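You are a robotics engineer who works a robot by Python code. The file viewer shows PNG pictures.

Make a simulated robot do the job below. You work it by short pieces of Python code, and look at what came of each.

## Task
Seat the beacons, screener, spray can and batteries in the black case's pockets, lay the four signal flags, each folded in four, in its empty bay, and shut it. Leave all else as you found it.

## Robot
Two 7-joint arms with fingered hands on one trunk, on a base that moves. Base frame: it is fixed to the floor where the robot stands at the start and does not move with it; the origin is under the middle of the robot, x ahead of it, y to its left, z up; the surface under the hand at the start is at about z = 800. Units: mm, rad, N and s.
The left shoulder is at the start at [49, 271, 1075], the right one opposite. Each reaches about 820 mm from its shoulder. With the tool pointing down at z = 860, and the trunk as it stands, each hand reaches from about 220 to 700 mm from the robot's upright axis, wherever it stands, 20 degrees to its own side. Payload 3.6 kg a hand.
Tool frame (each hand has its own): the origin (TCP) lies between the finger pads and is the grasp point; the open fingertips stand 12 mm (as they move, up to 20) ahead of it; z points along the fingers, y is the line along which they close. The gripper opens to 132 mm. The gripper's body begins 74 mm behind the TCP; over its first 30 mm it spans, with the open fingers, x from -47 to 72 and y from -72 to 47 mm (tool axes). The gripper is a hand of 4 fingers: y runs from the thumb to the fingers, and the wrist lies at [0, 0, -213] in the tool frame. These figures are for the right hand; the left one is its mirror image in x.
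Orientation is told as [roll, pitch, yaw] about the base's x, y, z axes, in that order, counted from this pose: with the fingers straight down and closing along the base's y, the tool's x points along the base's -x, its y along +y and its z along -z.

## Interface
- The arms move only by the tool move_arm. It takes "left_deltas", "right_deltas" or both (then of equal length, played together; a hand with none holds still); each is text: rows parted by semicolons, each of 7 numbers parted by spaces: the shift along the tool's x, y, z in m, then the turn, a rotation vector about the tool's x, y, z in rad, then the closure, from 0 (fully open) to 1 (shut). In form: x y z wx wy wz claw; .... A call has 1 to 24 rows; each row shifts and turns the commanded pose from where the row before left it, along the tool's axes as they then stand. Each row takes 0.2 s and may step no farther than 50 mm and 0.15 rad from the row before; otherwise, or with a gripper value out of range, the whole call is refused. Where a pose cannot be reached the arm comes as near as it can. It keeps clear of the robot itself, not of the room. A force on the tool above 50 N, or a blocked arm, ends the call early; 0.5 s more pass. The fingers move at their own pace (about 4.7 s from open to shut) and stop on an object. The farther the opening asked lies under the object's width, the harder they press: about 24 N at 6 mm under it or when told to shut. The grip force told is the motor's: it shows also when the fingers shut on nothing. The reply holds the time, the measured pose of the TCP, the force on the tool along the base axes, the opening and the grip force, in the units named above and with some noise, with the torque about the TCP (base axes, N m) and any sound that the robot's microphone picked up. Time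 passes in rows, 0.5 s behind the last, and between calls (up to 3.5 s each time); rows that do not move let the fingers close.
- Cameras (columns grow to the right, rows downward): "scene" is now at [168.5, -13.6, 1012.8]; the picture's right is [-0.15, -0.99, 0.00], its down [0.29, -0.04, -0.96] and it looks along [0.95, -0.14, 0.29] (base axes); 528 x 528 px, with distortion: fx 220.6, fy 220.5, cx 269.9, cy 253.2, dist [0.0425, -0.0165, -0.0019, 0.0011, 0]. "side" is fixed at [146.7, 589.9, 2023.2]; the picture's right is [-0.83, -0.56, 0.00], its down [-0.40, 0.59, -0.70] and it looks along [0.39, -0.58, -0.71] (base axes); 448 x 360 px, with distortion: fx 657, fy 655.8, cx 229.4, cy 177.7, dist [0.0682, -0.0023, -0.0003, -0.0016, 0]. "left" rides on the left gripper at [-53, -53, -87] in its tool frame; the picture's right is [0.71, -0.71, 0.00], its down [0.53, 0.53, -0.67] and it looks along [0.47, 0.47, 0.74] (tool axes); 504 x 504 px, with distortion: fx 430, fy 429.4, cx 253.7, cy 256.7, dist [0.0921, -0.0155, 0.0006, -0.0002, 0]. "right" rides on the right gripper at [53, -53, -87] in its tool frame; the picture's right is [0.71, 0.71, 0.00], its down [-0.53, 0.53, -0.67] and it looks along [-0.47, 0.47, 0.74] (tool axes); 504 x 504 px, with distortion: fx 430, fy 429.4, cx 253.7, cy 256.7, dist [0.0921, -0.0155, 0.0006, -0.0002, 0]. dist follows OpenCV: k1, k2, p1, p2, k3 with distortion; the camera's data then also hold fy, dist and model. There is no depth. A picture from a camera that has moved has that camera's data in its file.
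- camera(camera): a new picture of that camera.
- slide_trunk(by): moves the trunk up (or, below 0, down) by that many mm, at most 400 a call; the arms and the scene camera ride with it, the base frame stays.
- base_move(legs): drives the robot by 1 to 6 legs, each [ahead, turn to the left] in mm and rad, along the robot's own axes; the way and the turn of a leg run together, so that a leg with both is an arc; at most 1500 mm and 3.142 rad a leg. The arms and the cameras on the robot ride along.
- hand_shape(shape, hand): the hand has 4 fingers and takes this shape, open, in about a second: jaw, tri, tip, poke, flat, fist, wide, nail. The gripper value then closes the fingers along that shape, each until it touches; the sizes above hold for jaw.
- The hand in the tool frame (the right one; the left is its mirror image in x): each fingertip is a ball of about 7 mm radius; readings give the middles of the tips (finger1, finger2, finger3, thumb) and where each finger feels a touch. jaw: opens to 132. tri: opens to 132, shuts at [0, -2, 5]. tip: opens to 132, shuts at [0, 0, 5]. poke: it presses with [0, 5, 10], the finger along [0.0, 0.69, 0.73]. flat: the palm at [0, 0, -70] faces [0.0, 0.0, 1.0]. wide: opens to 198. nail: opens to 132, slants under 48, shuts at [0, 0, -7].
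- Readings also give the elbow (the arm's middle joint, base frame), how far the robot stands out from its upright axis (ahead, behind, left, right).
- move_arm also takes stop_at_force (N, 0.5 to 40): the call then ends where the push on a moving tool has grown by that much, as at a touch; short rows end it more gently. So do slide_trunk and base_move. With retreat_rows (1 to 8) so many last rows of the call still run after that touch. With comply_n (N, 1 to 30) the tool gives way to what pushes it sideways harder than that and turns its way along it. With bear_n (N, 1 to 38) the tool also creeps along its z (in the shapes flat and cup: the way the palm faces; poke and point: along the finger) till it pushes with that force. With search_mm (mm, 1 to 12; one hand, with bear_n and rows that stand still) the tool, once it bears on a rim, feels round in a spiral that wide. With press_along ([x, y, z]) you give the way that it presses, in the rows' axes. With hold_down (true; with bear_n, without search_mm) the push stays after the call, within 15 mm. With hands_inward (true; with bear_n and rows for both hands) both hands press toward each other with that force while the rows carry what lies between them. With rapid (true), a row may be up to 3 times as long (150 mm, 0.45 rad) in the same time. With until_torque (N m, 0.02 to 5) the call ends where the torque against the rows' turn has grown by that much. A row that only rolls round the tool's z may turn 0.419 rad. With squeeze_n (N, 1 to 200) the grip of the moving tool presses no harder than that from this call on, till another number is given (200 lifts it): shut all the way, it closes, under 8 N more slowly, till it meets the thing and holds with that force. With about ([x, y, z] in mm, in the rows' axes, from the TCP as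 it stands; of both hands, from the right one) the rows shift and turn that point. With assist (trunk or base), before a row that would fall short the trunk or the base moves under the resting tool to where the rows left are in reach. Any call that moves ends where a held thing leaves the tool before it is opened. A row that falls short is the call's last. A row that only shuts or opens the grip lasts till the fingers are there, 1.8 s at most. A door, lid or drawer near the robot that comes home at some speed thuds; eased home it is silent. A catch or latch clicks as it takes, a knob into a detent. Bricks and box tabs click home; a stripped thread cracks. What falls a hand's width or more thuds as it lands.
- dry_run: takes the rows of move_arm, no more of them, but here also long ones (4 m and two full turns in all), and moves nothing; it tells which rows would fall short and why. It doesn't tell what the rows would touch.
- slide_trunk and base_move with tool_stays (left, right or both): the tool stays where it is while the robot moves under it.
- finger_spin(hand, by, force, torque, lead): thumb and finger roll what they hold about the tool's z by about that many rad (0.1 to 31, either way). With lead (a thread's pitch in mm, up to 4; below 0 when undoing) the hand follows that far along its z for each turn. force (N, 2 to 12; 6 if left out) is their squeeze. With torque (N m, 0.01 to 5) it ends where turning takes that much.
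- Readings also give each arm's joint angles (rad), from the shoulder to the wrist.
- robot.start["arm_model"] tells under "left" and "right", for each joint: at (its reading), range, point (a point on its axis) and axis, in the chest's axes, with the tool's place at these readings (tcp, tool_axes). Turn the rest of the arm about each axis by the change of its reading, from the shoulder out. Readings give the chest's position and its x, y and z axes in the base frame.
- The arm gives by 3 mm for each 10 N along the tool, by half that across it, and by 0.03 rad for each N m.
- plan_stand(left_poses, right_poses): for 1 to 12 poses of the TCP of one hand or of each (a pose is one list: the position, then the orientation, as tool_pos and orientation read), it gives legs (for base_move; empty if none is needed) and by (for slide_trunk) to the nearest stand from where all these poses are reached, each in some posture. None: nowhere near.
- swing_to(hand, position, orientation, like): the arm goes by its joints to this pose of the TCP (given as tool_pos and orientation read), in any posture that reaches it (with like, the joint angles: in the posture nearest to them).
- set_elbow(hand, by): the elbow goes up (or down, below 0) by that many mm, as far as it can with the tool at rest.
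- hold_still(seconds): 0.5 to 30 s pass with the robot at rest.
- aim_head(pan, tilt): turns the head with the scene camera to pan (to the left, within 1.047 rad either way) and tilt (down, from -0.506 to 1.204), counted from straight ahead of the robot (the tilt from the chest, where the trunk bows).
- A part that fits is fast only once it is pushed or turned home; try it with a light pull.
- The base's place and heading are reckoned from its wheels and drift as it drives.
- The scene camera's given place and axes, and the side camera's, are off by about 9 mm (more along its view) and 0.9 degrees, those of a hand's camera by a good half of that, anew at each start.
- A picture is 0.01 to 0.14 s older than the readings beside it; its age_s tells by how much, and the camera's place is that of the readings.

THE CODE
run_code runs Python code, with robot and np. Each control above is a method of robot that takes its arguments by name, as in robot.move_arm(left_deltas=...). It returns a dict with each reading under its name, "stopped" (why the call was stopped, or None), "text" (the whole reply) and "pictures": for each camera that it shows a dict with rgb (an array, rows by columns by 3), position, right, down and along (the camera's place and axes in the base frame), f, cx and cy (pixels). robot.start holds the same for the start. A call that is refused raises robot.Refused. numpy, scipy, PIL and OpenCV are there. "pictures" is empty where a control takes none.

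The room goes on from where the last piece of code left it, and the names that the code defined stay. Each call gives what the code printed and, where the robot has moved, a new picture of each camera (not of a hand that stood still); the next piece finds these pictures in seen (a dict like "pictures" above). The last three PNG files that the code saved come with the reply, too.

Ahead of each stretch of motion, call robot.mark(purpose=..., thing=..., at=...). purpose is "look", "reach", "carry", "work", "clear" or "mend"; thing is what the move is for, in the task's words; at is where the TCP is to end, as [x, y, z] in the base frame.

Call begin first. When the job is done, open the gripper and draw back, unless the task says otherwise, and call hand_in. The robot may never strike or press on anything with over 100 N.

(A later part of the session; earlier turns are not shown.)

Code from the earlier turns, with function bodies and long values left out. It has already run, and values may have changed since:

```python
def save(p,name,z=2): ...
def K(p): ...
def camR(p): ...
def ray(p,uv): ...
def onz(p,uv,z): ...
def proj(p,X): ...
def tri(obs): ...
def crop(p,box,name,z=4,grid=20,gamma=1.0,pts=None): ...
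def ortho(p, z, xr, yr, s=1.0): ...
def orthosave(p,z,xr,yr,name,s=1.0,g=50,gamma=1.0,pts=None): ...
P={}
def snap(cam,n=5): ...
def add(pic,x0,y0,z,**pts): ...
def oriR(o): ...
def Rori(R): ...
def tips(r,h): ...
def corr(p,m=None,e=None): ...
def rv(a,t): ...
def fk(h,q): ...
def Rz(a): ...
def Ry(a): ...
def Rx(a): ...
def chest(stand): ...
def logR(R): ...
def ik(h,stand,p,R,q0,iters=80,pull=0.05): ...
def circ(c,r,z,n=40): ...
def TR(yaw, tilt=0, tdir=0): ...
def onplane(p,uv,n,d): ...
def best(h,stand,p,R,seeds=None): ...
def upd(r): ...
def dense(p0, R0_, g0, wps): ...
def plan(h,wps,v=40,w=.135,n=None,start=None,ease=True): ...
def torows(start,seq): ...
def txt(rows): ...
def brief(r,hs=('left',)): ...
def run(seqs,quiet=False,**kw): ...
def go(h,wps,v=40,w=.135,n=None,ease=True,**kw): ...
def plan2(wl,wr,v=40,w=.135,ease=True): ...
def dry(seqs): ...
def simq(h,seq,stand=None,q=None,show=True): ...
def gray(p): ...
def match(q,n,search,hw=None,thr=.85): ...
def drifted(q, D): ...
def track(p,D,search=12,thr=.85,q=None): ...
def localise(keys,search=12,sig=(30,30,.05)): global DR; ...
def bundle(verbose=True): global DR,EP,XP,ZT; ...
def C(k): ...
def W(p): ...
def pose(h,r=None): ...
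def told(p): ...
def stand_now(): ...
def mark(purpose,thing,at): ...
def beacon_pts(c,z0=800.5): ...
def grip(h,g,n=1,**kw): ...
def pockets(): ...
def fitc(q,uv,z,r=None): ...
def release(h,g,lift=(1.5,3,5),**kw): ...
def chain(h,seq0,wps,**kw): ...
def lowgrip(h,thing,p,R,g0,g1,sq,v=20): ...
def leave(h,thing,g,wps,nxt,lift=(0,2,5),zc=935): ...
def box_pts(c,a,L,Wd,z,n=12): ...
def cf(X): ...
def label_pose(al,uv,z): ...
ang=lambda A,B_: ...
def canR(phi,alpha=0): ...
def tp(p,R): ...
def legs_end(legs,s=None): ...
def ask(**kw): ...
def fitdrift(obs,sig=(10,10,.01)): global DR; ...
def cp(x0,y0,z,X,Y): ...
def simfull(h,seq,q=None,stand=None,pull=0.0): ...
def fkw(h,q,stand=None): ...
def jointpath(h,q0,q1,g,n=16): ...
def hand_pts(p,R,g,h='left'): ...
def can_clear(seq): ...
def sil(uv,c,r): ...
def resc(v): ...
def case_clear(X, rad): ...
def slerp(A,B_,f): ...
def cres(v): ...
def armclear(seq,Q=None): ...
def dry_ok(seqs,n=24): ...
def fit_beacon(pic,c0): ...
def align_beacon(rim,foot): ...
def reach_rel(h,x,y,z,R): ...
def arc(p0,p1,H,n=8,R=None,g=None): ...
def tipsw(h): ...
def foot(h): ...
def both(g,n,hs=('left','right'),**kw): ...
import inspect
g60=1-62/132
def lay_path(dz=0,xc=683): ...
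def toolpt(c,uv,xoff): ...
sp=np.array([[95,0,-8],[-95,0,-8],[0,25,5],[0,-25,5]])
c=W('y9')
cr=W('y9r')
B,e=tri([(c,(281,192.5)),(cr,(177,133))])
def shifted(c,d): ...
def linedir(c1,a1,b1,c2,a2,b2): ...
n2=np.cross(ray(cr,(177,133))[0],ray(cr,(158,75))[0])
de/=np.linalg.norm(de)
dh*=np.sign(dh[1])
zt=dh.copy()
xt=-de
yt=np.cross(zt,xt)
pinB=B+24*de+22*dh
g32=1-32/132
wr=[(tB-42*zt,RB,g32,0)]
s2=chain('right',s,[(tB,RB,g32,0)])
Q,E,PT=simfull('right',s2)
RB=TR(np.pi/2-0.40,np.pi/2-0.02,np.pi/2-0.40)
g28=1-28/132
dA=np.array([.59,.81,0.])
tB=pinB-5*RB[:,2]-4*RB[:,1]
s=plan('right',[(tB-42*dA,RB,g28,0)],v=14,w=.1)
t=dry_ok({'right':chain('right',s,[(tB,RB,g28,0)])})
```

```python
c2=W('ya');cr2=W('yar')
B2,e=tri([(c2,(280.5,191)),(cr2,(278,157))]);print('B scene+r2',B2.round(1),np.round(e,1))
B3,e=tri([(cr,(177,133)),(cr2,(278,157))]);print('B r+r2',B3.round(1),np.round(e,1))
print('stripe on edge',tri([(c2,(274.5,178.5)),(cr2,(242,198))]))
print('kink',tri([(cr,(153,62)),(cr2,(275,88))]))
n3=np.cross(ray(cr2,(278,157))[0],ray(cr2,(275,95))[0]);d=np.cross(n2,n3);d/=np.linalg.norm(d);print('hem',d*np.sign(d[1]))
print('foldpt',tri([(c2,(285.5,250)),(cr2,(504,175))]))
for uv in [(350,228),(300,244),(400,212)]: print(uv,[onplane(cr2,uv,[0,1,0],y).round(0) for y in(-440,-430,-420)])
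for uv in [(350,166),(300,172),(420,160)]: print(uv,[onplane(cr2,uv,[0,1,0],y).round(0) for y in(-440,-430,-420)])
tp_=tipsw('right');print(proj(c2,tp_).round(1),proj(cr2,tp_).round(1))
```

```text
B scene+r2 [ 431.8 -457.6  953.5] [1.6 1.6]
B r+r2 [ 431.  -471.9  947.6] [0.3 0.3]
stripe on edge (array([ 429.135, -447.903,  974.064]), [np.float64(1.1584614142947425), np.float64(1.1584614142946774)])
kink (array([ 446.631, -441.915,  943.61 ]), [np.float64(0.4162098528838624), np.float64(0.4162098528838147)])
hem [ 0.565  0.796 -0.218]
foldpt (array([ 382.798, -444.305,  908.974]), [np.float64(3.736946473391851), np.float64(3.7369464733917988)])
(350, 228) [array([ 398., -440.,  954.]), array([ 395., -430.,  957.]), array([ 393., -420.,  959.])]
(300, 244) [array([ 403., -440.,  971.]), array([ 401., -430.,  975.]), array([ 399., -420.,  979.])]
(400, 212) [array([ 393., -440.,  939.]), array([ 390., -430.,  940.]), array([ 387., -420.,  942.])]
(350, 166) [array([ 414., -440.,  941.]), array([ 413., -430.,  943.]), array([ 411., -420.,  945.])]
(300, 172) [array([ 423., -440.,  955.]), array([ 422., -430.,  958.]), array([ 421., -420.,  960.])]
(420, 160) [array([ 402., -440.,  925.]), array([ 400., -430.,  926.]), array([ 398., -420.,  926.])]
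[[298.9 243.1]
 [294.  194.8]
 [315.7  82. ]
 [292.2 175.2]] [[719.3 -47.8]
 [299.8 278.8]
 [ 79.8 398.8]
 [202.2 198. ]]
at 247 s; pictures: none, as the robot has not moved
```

```python
p,R=pose('right')
r=go('right',[(p+[19,10,-1],RB,g28,8),(p+[32,30,-2],RB,g28,0)],v=9)
P['yb']=snap('scene',1);P['ybr']=snap('right',1)
crop(P['yb'],(200,70,360,290),'a.png',z=5,grid=20);crop(P['ybr'],(0,0,504,504),'b.png',z=2,grid=50);print(tipsw('right').round(0))
```

```text
right pos [435.9, -444.9, 968.4] ori [0.21, -1.548, 0.938] F [1.5, -0.9, -0.6] w 28.3 gf 0.0 q [0.588, 0.34, -0.84, 1.375, -0.901, 0.846, -0.04]
   right joints allow a turn about the tool's z of : [4.189, -3.142]
   stops so far : 1
[[ 441. -452.  873.]
 [ 430. -429.  969.]
 [ 444. -444. 1061.]
 [ 468. -444.  968.]]
at 249 s; pictures: scene, right, side, a.png, b.png
```

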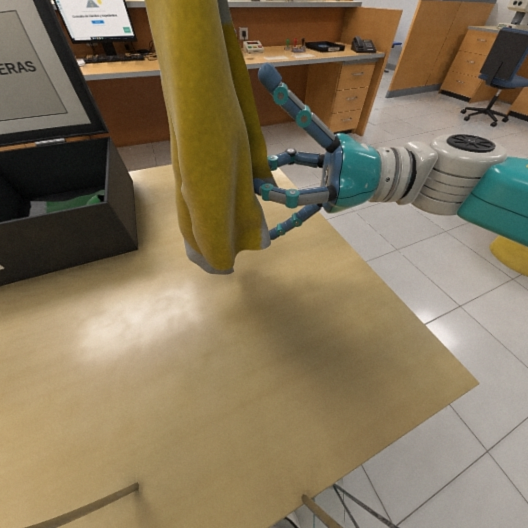

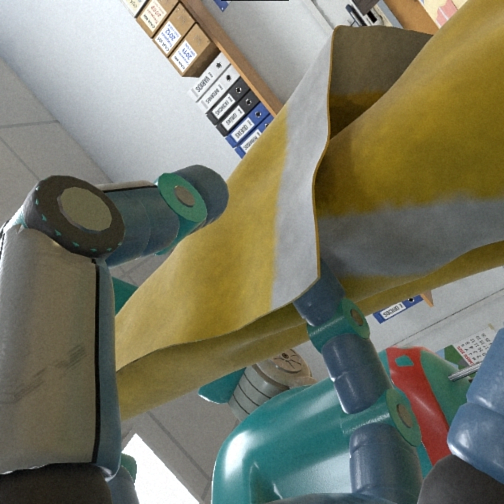

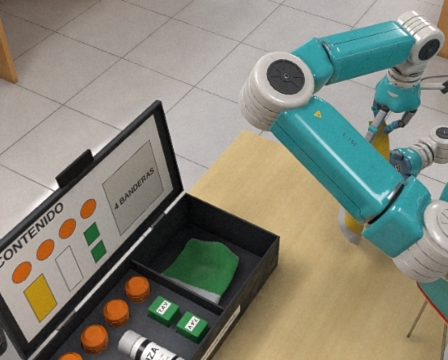

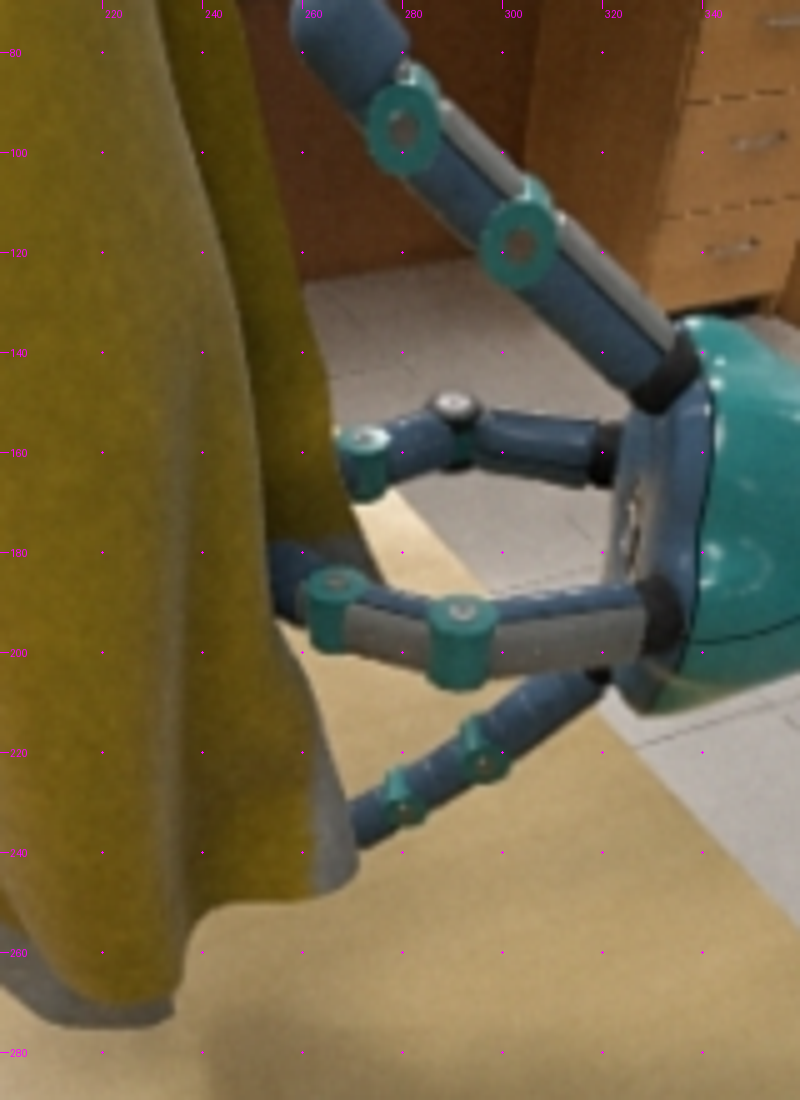

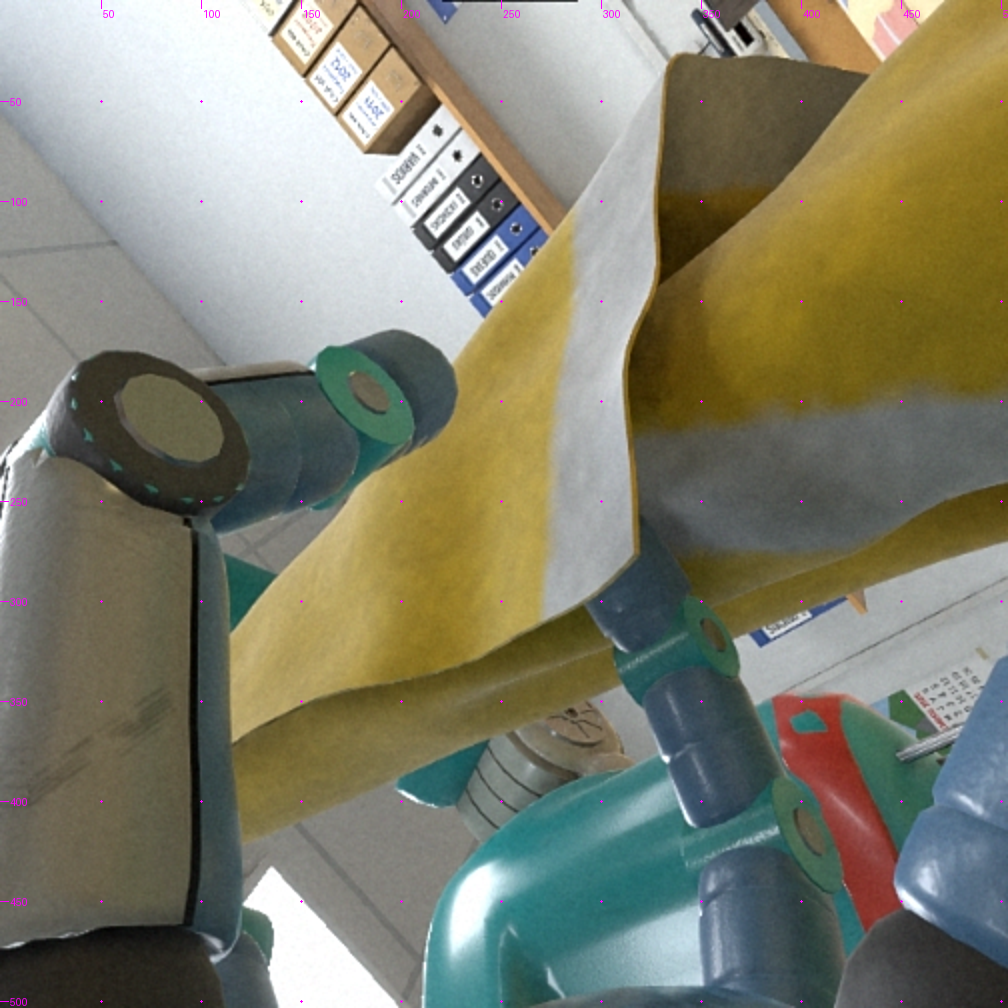

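```python
p,R=pose('right')
mark('work','yellow signal flag',p+[0,3,3])
r=run({'right':[(p+[0,2,2],R,1.0),(p+[0,3,3],R,1.0),(p+[0,3,3],R,1.0)]})
print(r['right_fingertips'])
P['yc']=snap('scene',1);P['ycr']=snap('right',1)
crop(P['yc'],(200,70,360,290),'a.png',z=5,grid=20);crop(P['ycr'],(0,0,504,504),'b.png',z=2,grid=50)
```

```text
right pos [435.8, -441.6, 971.8] ori [0.206, -1.548, 0.941] F [1.5, -1.1, -0.8] w 3.1 gf 0.0 q [0.592, 0.342, -0.845, 1.391, -0.906, 0.834, -0.028]
   right joints allow a turn about the tool's z of : [4.189, -3.142]
   stops so far : 1
[[95.7, -0.4, -10.7], [0.8, 8.6, 5.5], [-92.1, 0.7, -6.5], [0.2, -8.4, 4.8]]
at 251 s; pictures: scene, right, side, a.png, b.png
```

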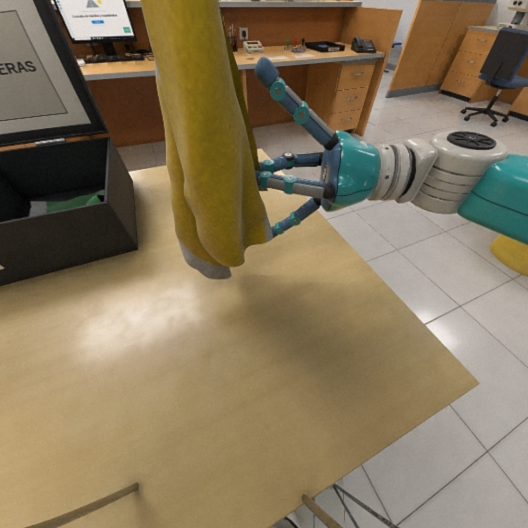

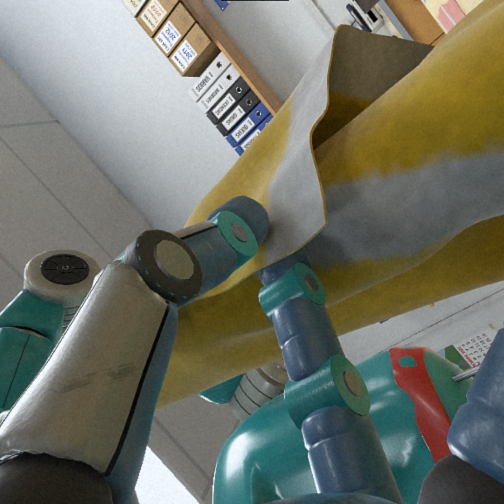

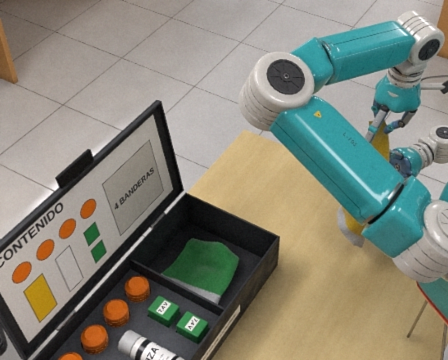

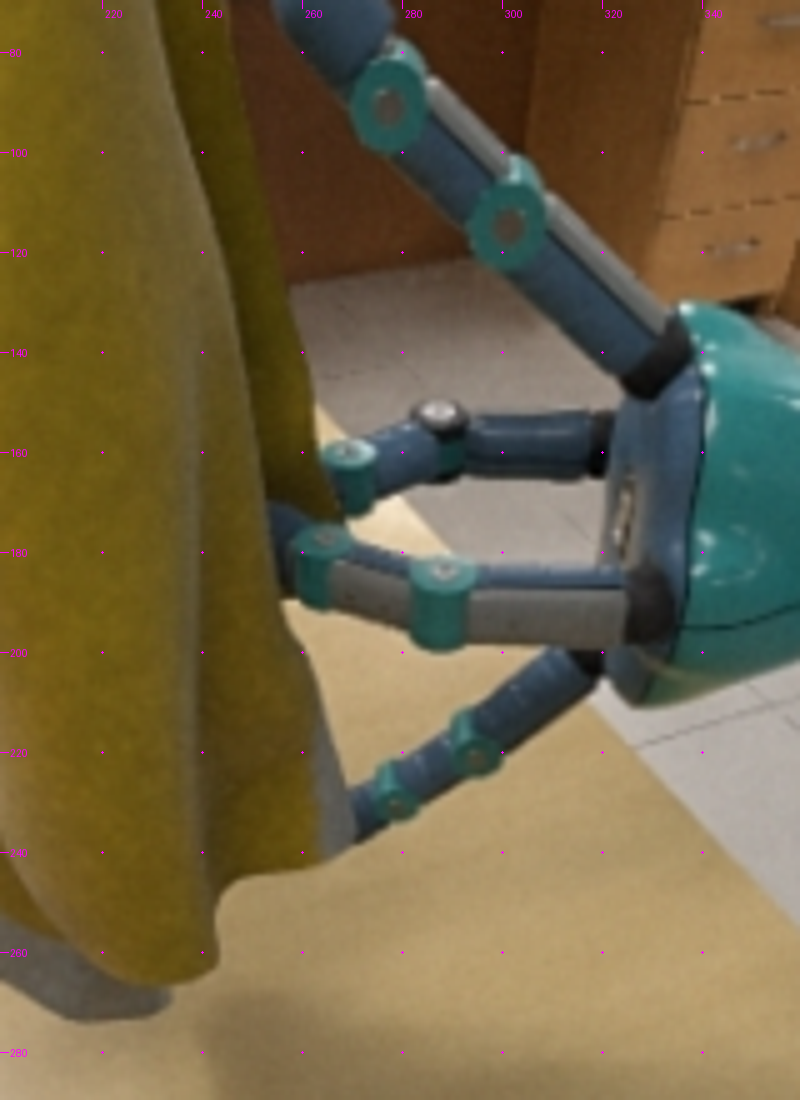

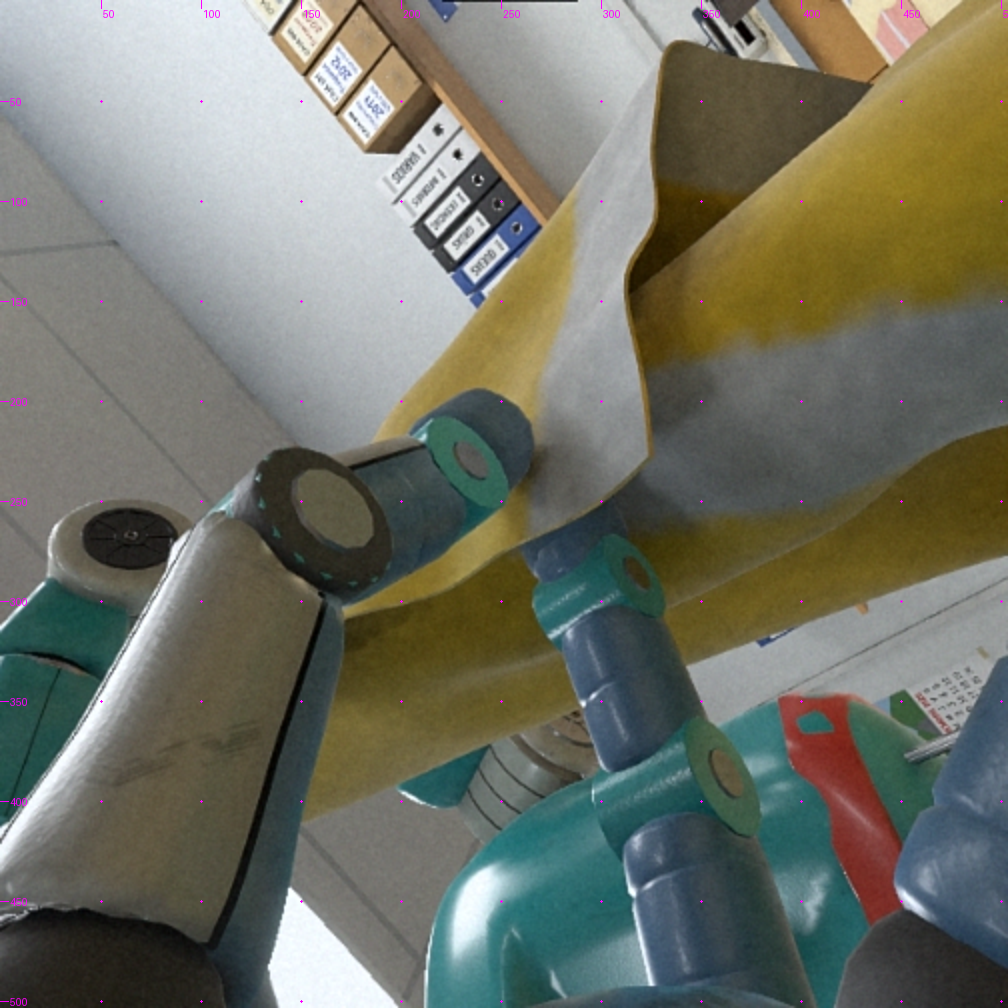

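```python
pl,Rl=pose('left');pr,Rr=pose('right')
m0=(pl+pr)/2;v0=pr-pl;m1=np.array([500,-412,1112.]);v1=np.array([0,-236.,0])
RL1=TR(1.5*np.pi,0.08,-np.pi/2);RR1=TR(np.pi/2,0.12,np.pi/2)
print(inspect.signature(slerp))
N=16;SL=[];SR=[]
wt=np.ones(N);wt[0]=.5;wt[-1]=.3;wt[-2]=.7;tt=np.cumsum(wt)/wt.sum()
u0=v0/np.linalg.norm(v0);u1=v1/np.linalg.norm(v1);om=np.arccos(u0@u1)
for t in tt:
    u=(np.sin((1-t)*om)*u0+np.sin(t*om)*u1)/np.sin(om);L=np.linalg.norm(v0)+(236-np.linalg.norm(v0))*t*t
    m=m0+(m1-m0)*t
    SL.append((m-u*L/2,slerp(Rl,RL1,t),1.0));SR.append((m+u*L/2,slerp(Rr,RR1,t),1.0))
S={'left':SL,'right':SR};t=dry_ok(S);print(t)
for h in S:
    Q,E,PT=simfull(h,S[h]);print(h,Q[-1].round(2),E.max().round(1),PT[-1][3].round(0))
if 'every row' in t:
    mark('work','yellow signal flag',SR[-1][0])
    r=run(S)
```

```text
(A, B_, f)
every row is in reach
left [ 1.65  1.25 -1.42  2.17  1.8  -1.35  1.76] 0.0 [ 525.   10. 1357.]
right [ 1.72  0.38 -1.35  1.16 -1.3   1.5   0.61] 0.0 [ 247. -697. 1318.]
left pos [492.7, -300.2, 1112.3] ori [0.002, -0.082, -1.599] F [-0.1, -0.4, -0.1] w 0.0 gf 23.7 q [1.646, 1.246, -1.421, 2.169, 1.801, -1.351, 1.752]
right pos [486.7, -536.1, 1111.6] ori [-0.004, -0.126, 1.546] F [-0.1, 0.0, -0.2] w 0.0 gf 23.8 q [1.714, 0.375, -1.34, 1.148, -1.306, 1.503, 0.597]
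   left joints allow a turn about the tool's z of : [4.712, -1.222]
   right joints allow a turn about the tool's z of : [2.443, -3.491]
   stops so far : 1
at 257 s; pictures: scene, right, left, side
```

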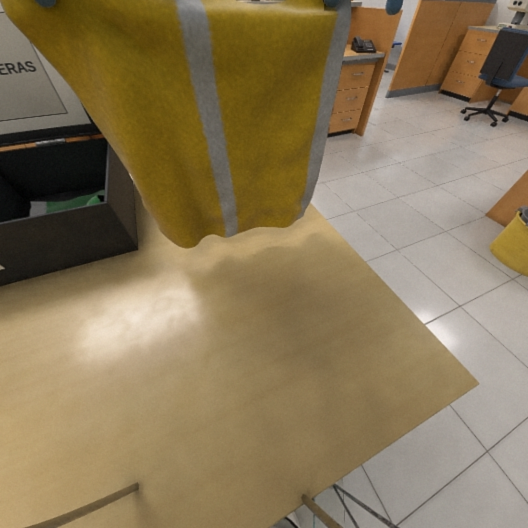

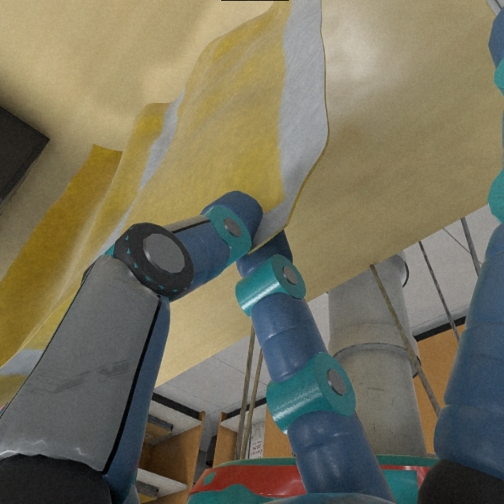

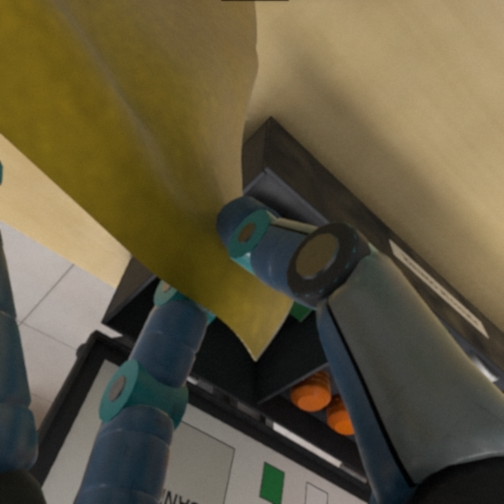

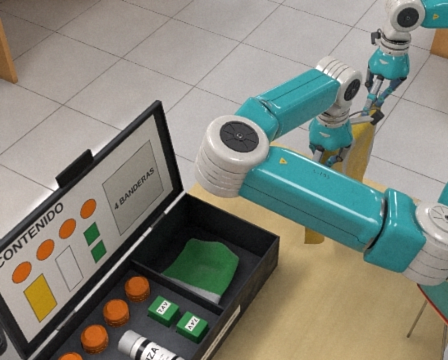

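```python
P['yd']=snap('scene',2);P['ydr']=snap('right',2);P['ydl']=snap('left',2)
crop(P['yd'],(0,0,400,280),'a.png',z=3,grid=20);save(P['ydr'],'b.png')
c=W('yd')
for uv in [(165,240),(185,248),(230,235),(302,218),(350,5),(5,3)]:
    print(uv,[onplane(c,uv,[1,0,0],x).round(0) for x in (480,500,520)])
```

```text
(165, 240) [array([ 480., -302.,  879.]), array([ 500., -297.,  861.]), array([ 520., -293.,  843.])]
(185, 248) [array([ 480., -323.,  854.]), array([ 500., -320.,  834.]), array([ 520., -317.,  814.])]
(230, 235) [array([ 480., -395.,  858.]), array([ 500., -397.,  839.]), array([ 520., -400.,  819.])]
(302, 218) [array([ 480., -524.,  856.]), array([ 500., -537.,  837.]), array([ 520., -549.,  818.])]
(350, 5) [array([ 480., -538., 1102.]), array([ 500., -552., 1101.]), array([ 520., -565., 1101.])]
(5, 3) [array([ 480., -276., 1106.]), array([ 500., -270., 1106.]), array([ 520., -263., 1105.])]
at 258 s; pictures: a.png, b.png
```

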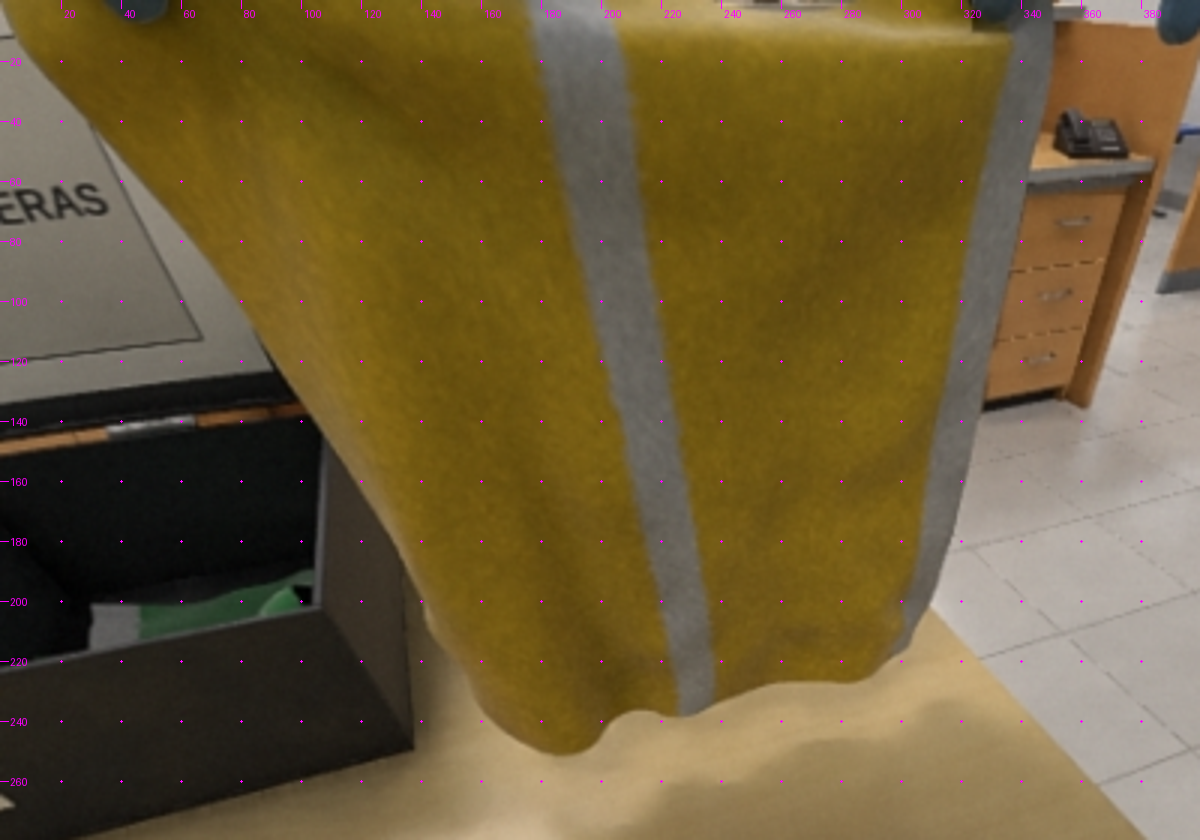

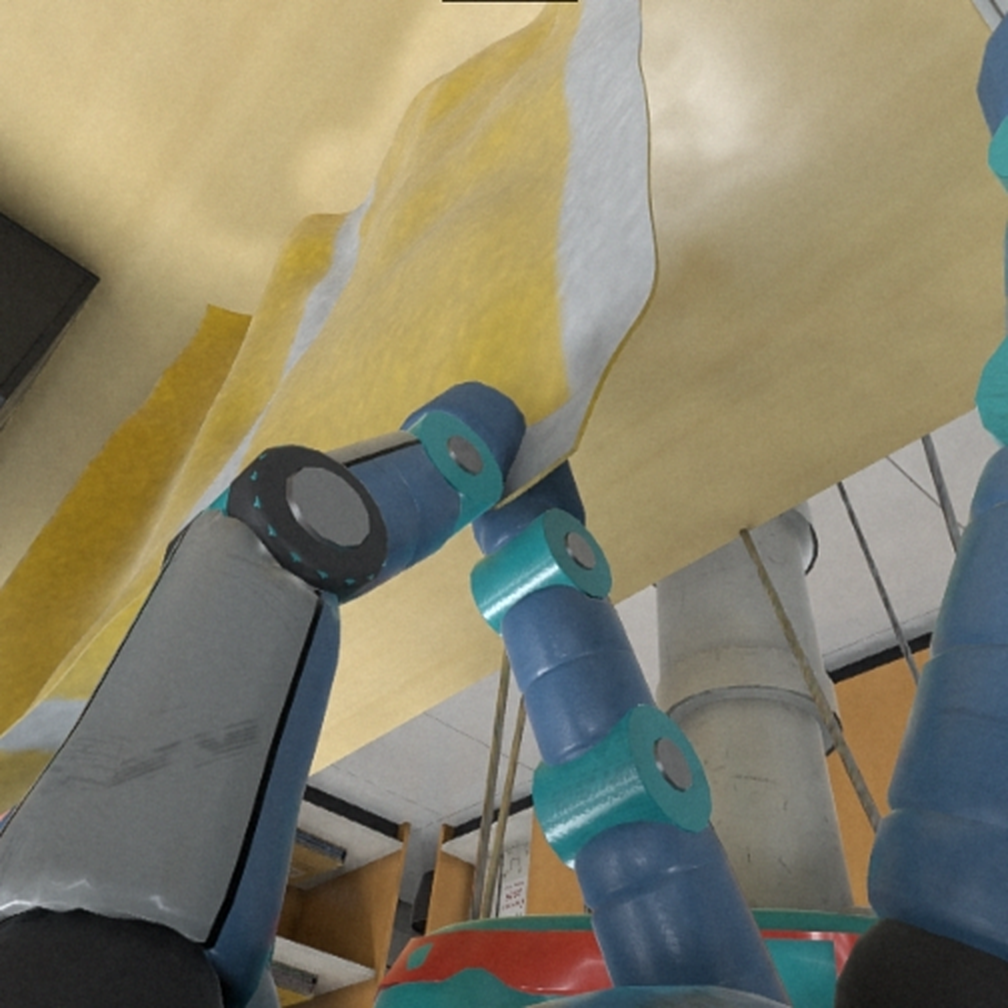

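```python
print(onz(W('ydr'),(104,152),835).round(0))
def two(pts,yl,yr,RL,RR,g=1.0):
    return ([(np.array([x,yl,z]),RL,g,b) for x,z,b in pts],[(np.array([x,yr,z]),RR,g,b) for x,z,b in pts])
wl,wr=two([(497,1082,15),(410,1003,40),(335,940,0)],-291,-533,RL1,RR1)
S=plan2(wl,wr,v=16);t=dry_ok(S);print(len(S['left']),t)
for h in S:
    Q,E,PT=simfull(h,S[h]);print(h,Q[-1].round(2),E.max().round(1),PT[-1][3].round(0))
if 'every row' in t:
    mark('work','yellow signal flag',[335,-412,940])
    r=run(S)
    P['ye']=snap('scene',2);P['yer']=snap('right',2);P['yel']=snap('left',2);P['yes']=snap('side',4);save(P['ye'],'a.png');crop(P['yes'],(240,130,448,310),'b.png',z=5)
```

```text
[ 513. -292.  835.]
17 every row is in reach
left [ 1.33  0.8  -1.68  2.5   1.06 -1.3   2.56] 0.0 [ 549.  -95. 1229.]
right [ 1.41  0.65 -1.57  1.95 -1.69  1.17  1.07] 0.0 [ 184. -789. 1240.]
left pos [327.3, -294.2, 940.0] ori [0.0, -0.087, -1.592] F [-0.2, -3.2, -0.4] w 0.0 gf 23.8 q [1.344, 0.794, -1.688, 2.503, 1.058, -1.285, 2.567]
right pos [321.4, -535.5, 940.0] ori [-0.002, -0.123, 1.546] F [-0.1, 2.8, -0.3] w 0.0 gf 23.7 q [1.407, 0.651, -1.564, 1.946, -1.688, 1.173, 1.063]
   left joints allow a turn about the tool's z of : [4.887, -0.873]
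   right joints allow a turn about the tool's z of : [1.92, -4.014]
   stops so far : 1
at 262 s; pictures: scene, right, left, side, a.png, b.png
```

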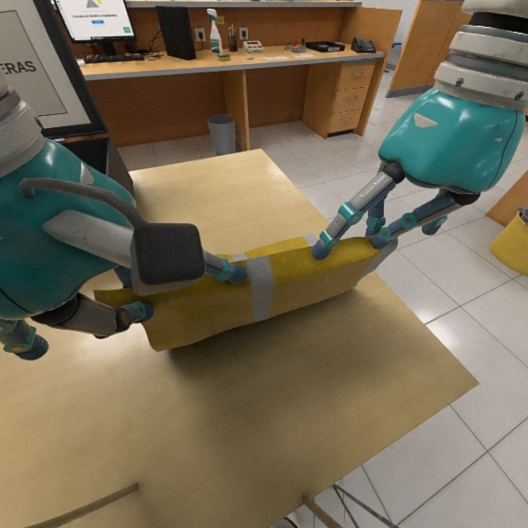

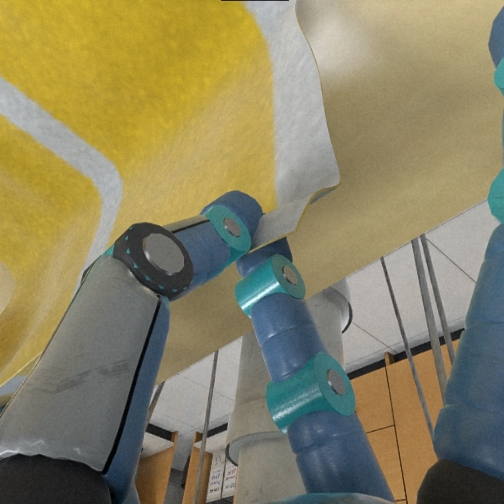

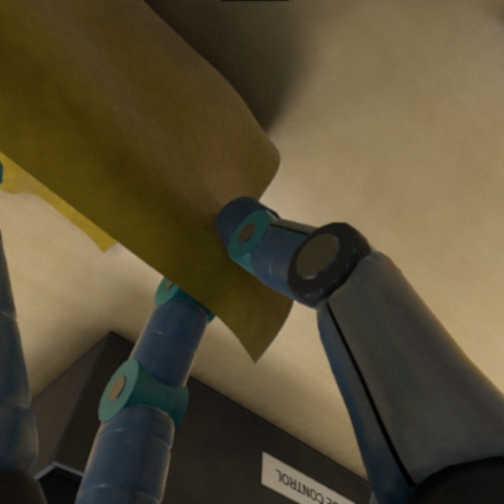

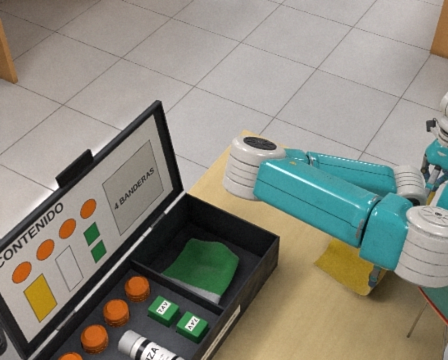

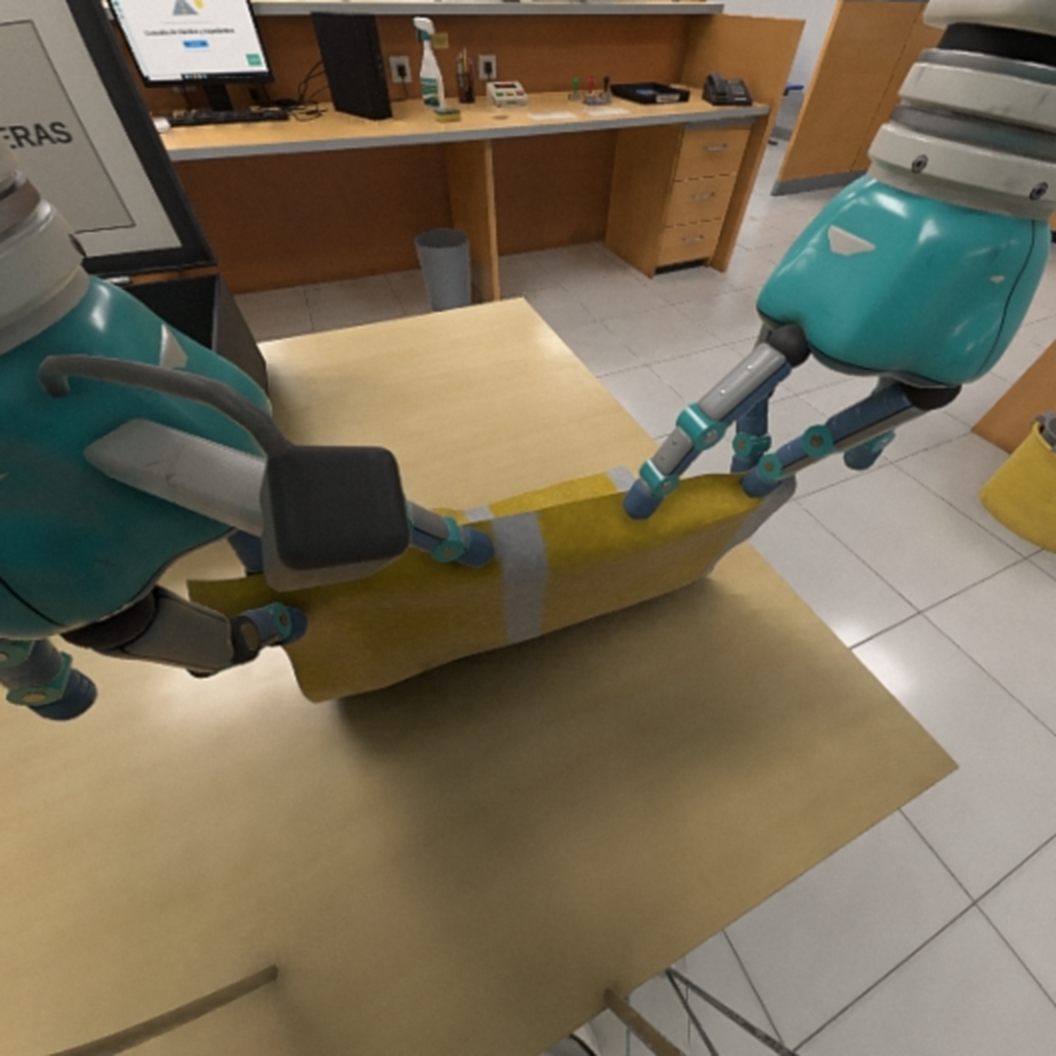

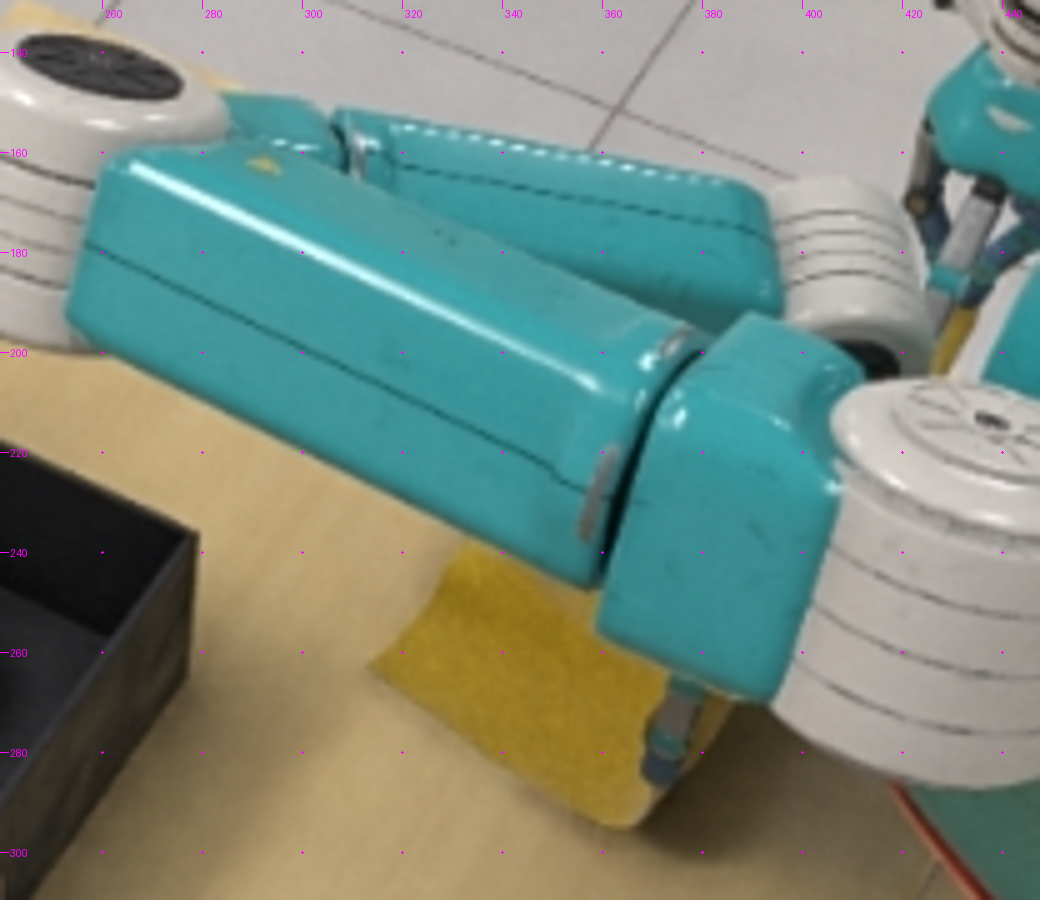

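```python
print(onz(W('yes'),(313.2,263),803).round(0),onz(W('yel'),(105,251),803).round(0))
crop(P['ye'],(220,215,340,275),'a.png',z=8,grid=10)
print(onz(W('ye'),(312,232.5),803).round(0),onz(W('ye'),(238,254),803).round(0))
print([onz(W('yer'),uv,803).round(0) for uv in [(297,5),(318,70),(326,120)]])
print([onz(W('yes'),uv,803).round(0) for uv in [(340,283),(325,250),(333,239)]])
```

```text
[ 493. -285.  803.] [ 492. -285.  803.]
[ 488. -558.  803.] [ 484. -403.  803.]
[array([ 343., -554.,  803.]), array([ 314., -543.,  803.]), array([ 290., -529.,  803.])]
[array([ 417., -270.,  803.]), array([ 488., -334.,  803.]), array([ 488., -374.,  803.])]
at 262 s; pictures: a.png
```

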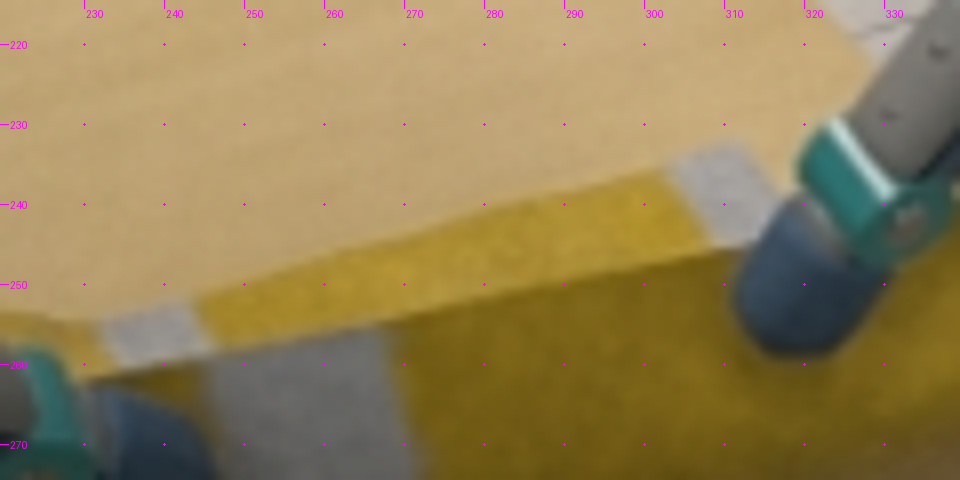

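```python
RL2=TR(1.5*np.pi,0.04,-np.pi/2);RR2=TR(np.pi/2,0.04,np.pi/2)
wl,wr=two([(400,908,40),(446,862,20),(463,830,0)],-298,-537,RL2,RR2)
S=plan2(wl,wr,v=16);t=dry_ok(S);print(len(S['left']),t)
if 'every row' in t:
    mark('work','yellow signal flag',[463,-417,830])
    r=run(S)
    P['yf']=snap('scene',2);P['yfr']=snap('right',2);P['yfl']=snap('left',2);orthosave(W('yf'),808,(290,560),(-640,-220),'a.png',s=2.4,g=50)
```

```text
13 every row is in reach
left pos [456.0, -302.6, 829.8] ori [0.003, -0.031, -1.599] F [-0.2, -1.7, -0.2] w 0.0 gf 23.8 q [1.213, 0.852, -1.792, 1.972, 1.11, -1.005, 2.028]
right pos [450.1, -542.2, 830.1] ori [0.002, -0.035, 1.546] F [0.1, 1.6, -0.1] w 0.0 gf 24.1 q [1.297, 0.199, -1.607, 1.066, -1.662, 1.134, 0.632]
   left joints allow a turn about the tool's z of : [5.585, -2.269]
   right joints allow a turn about the tool's z of : [2.443, -3.491]
   stops so far : 1
at 266 s; pictures: scene, right, left, side, a.png
```

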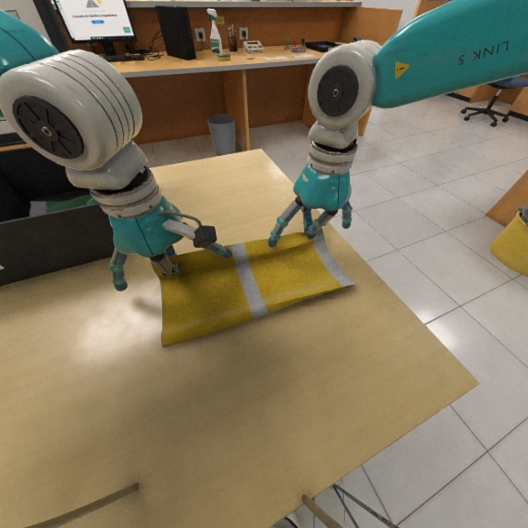

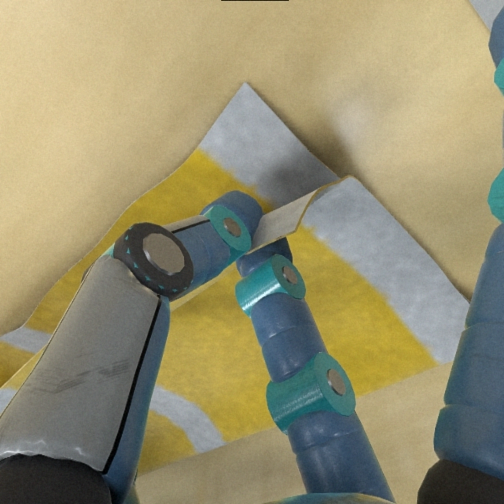

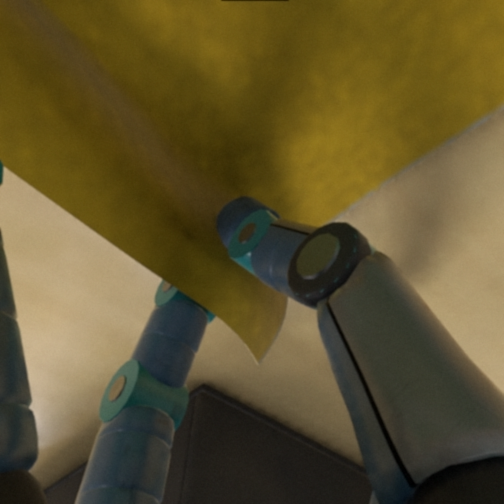

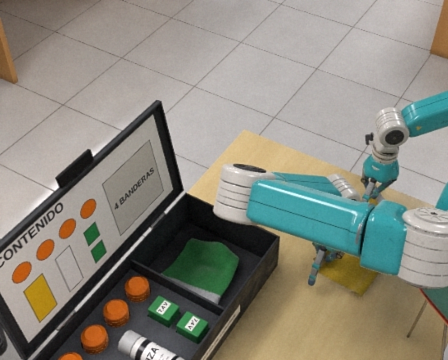

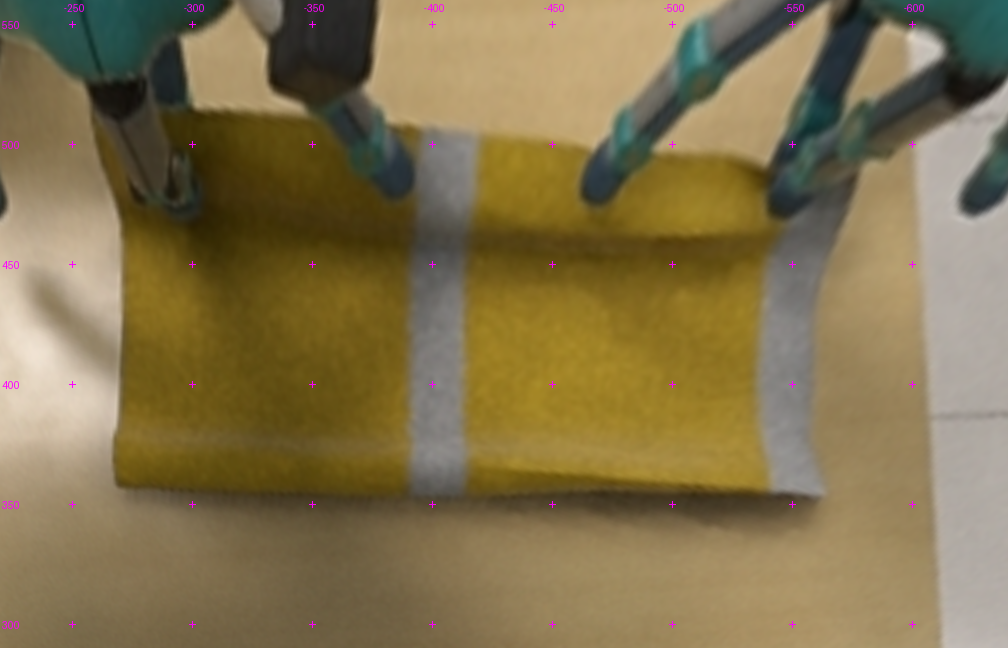

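```python
pl,Rl=pose('left');pr,Rr=pose('right')
g40=1-40/132
mark('clear','yellow signal flag',pl+[8,0,0])
r=run({'left':[(pl+[1.3*i,0,-.3*i],Rl,g40) for i in range(1,6)],'right':[(pr+[1.3*i,0,-.3*i],Rr,g40) for i in range(1,6)]},quiet=True)
pl,Rl=pose('left');pr,Rr=pose('right')
RP=TR(np.pi)
wl=[(pl+[6,0,42],None,None,25),(np.array([422,-414,858.]),RP,g60,0)]
wr=[(pr+[8,-5,45],None,None,25),(np.array([370,-690,930.]),None,None,0)]
S=plan2(wl,wr,v=30,w=.14)
t=dry_ok(S);print(t)
mark('reach','yellow signal flag',[422,-414,858])
r=run(S)
P['yg']=snap('scene');P['ygl']=snap('left');orthosave(W('yg'),808,(290,560),(-640,-220),'a.png',s=2.4,g=50)
```

```text
every row is in reach
left pos [412.7, -418.6, 859.2] ori [0.003, -0.004, 3.114] F [-0.1, -0.2, -0.3] w 59.8 gf 0.0 q [1.452, 0.485, -1.84, 1.751, 1.377, -1.004, 0.552]
right pos [353.2, -693.2, 930.8] ori [0.0, -0.033, 1.548] F [0.1, 0.0, -0.2] w 40.9 gf 0.1 q [1.353, 0.841, -1.559, 1.679, -1.613, 1.199, 0.593]
   left joints allow a turn about the tool's z of : [3.491, -3.142]
   right joints allow a turn about the tool's z of : [2.443, -3.491]
   stops so far : 1
at 270 s; pictures: scene, right, left, side, a.png
```

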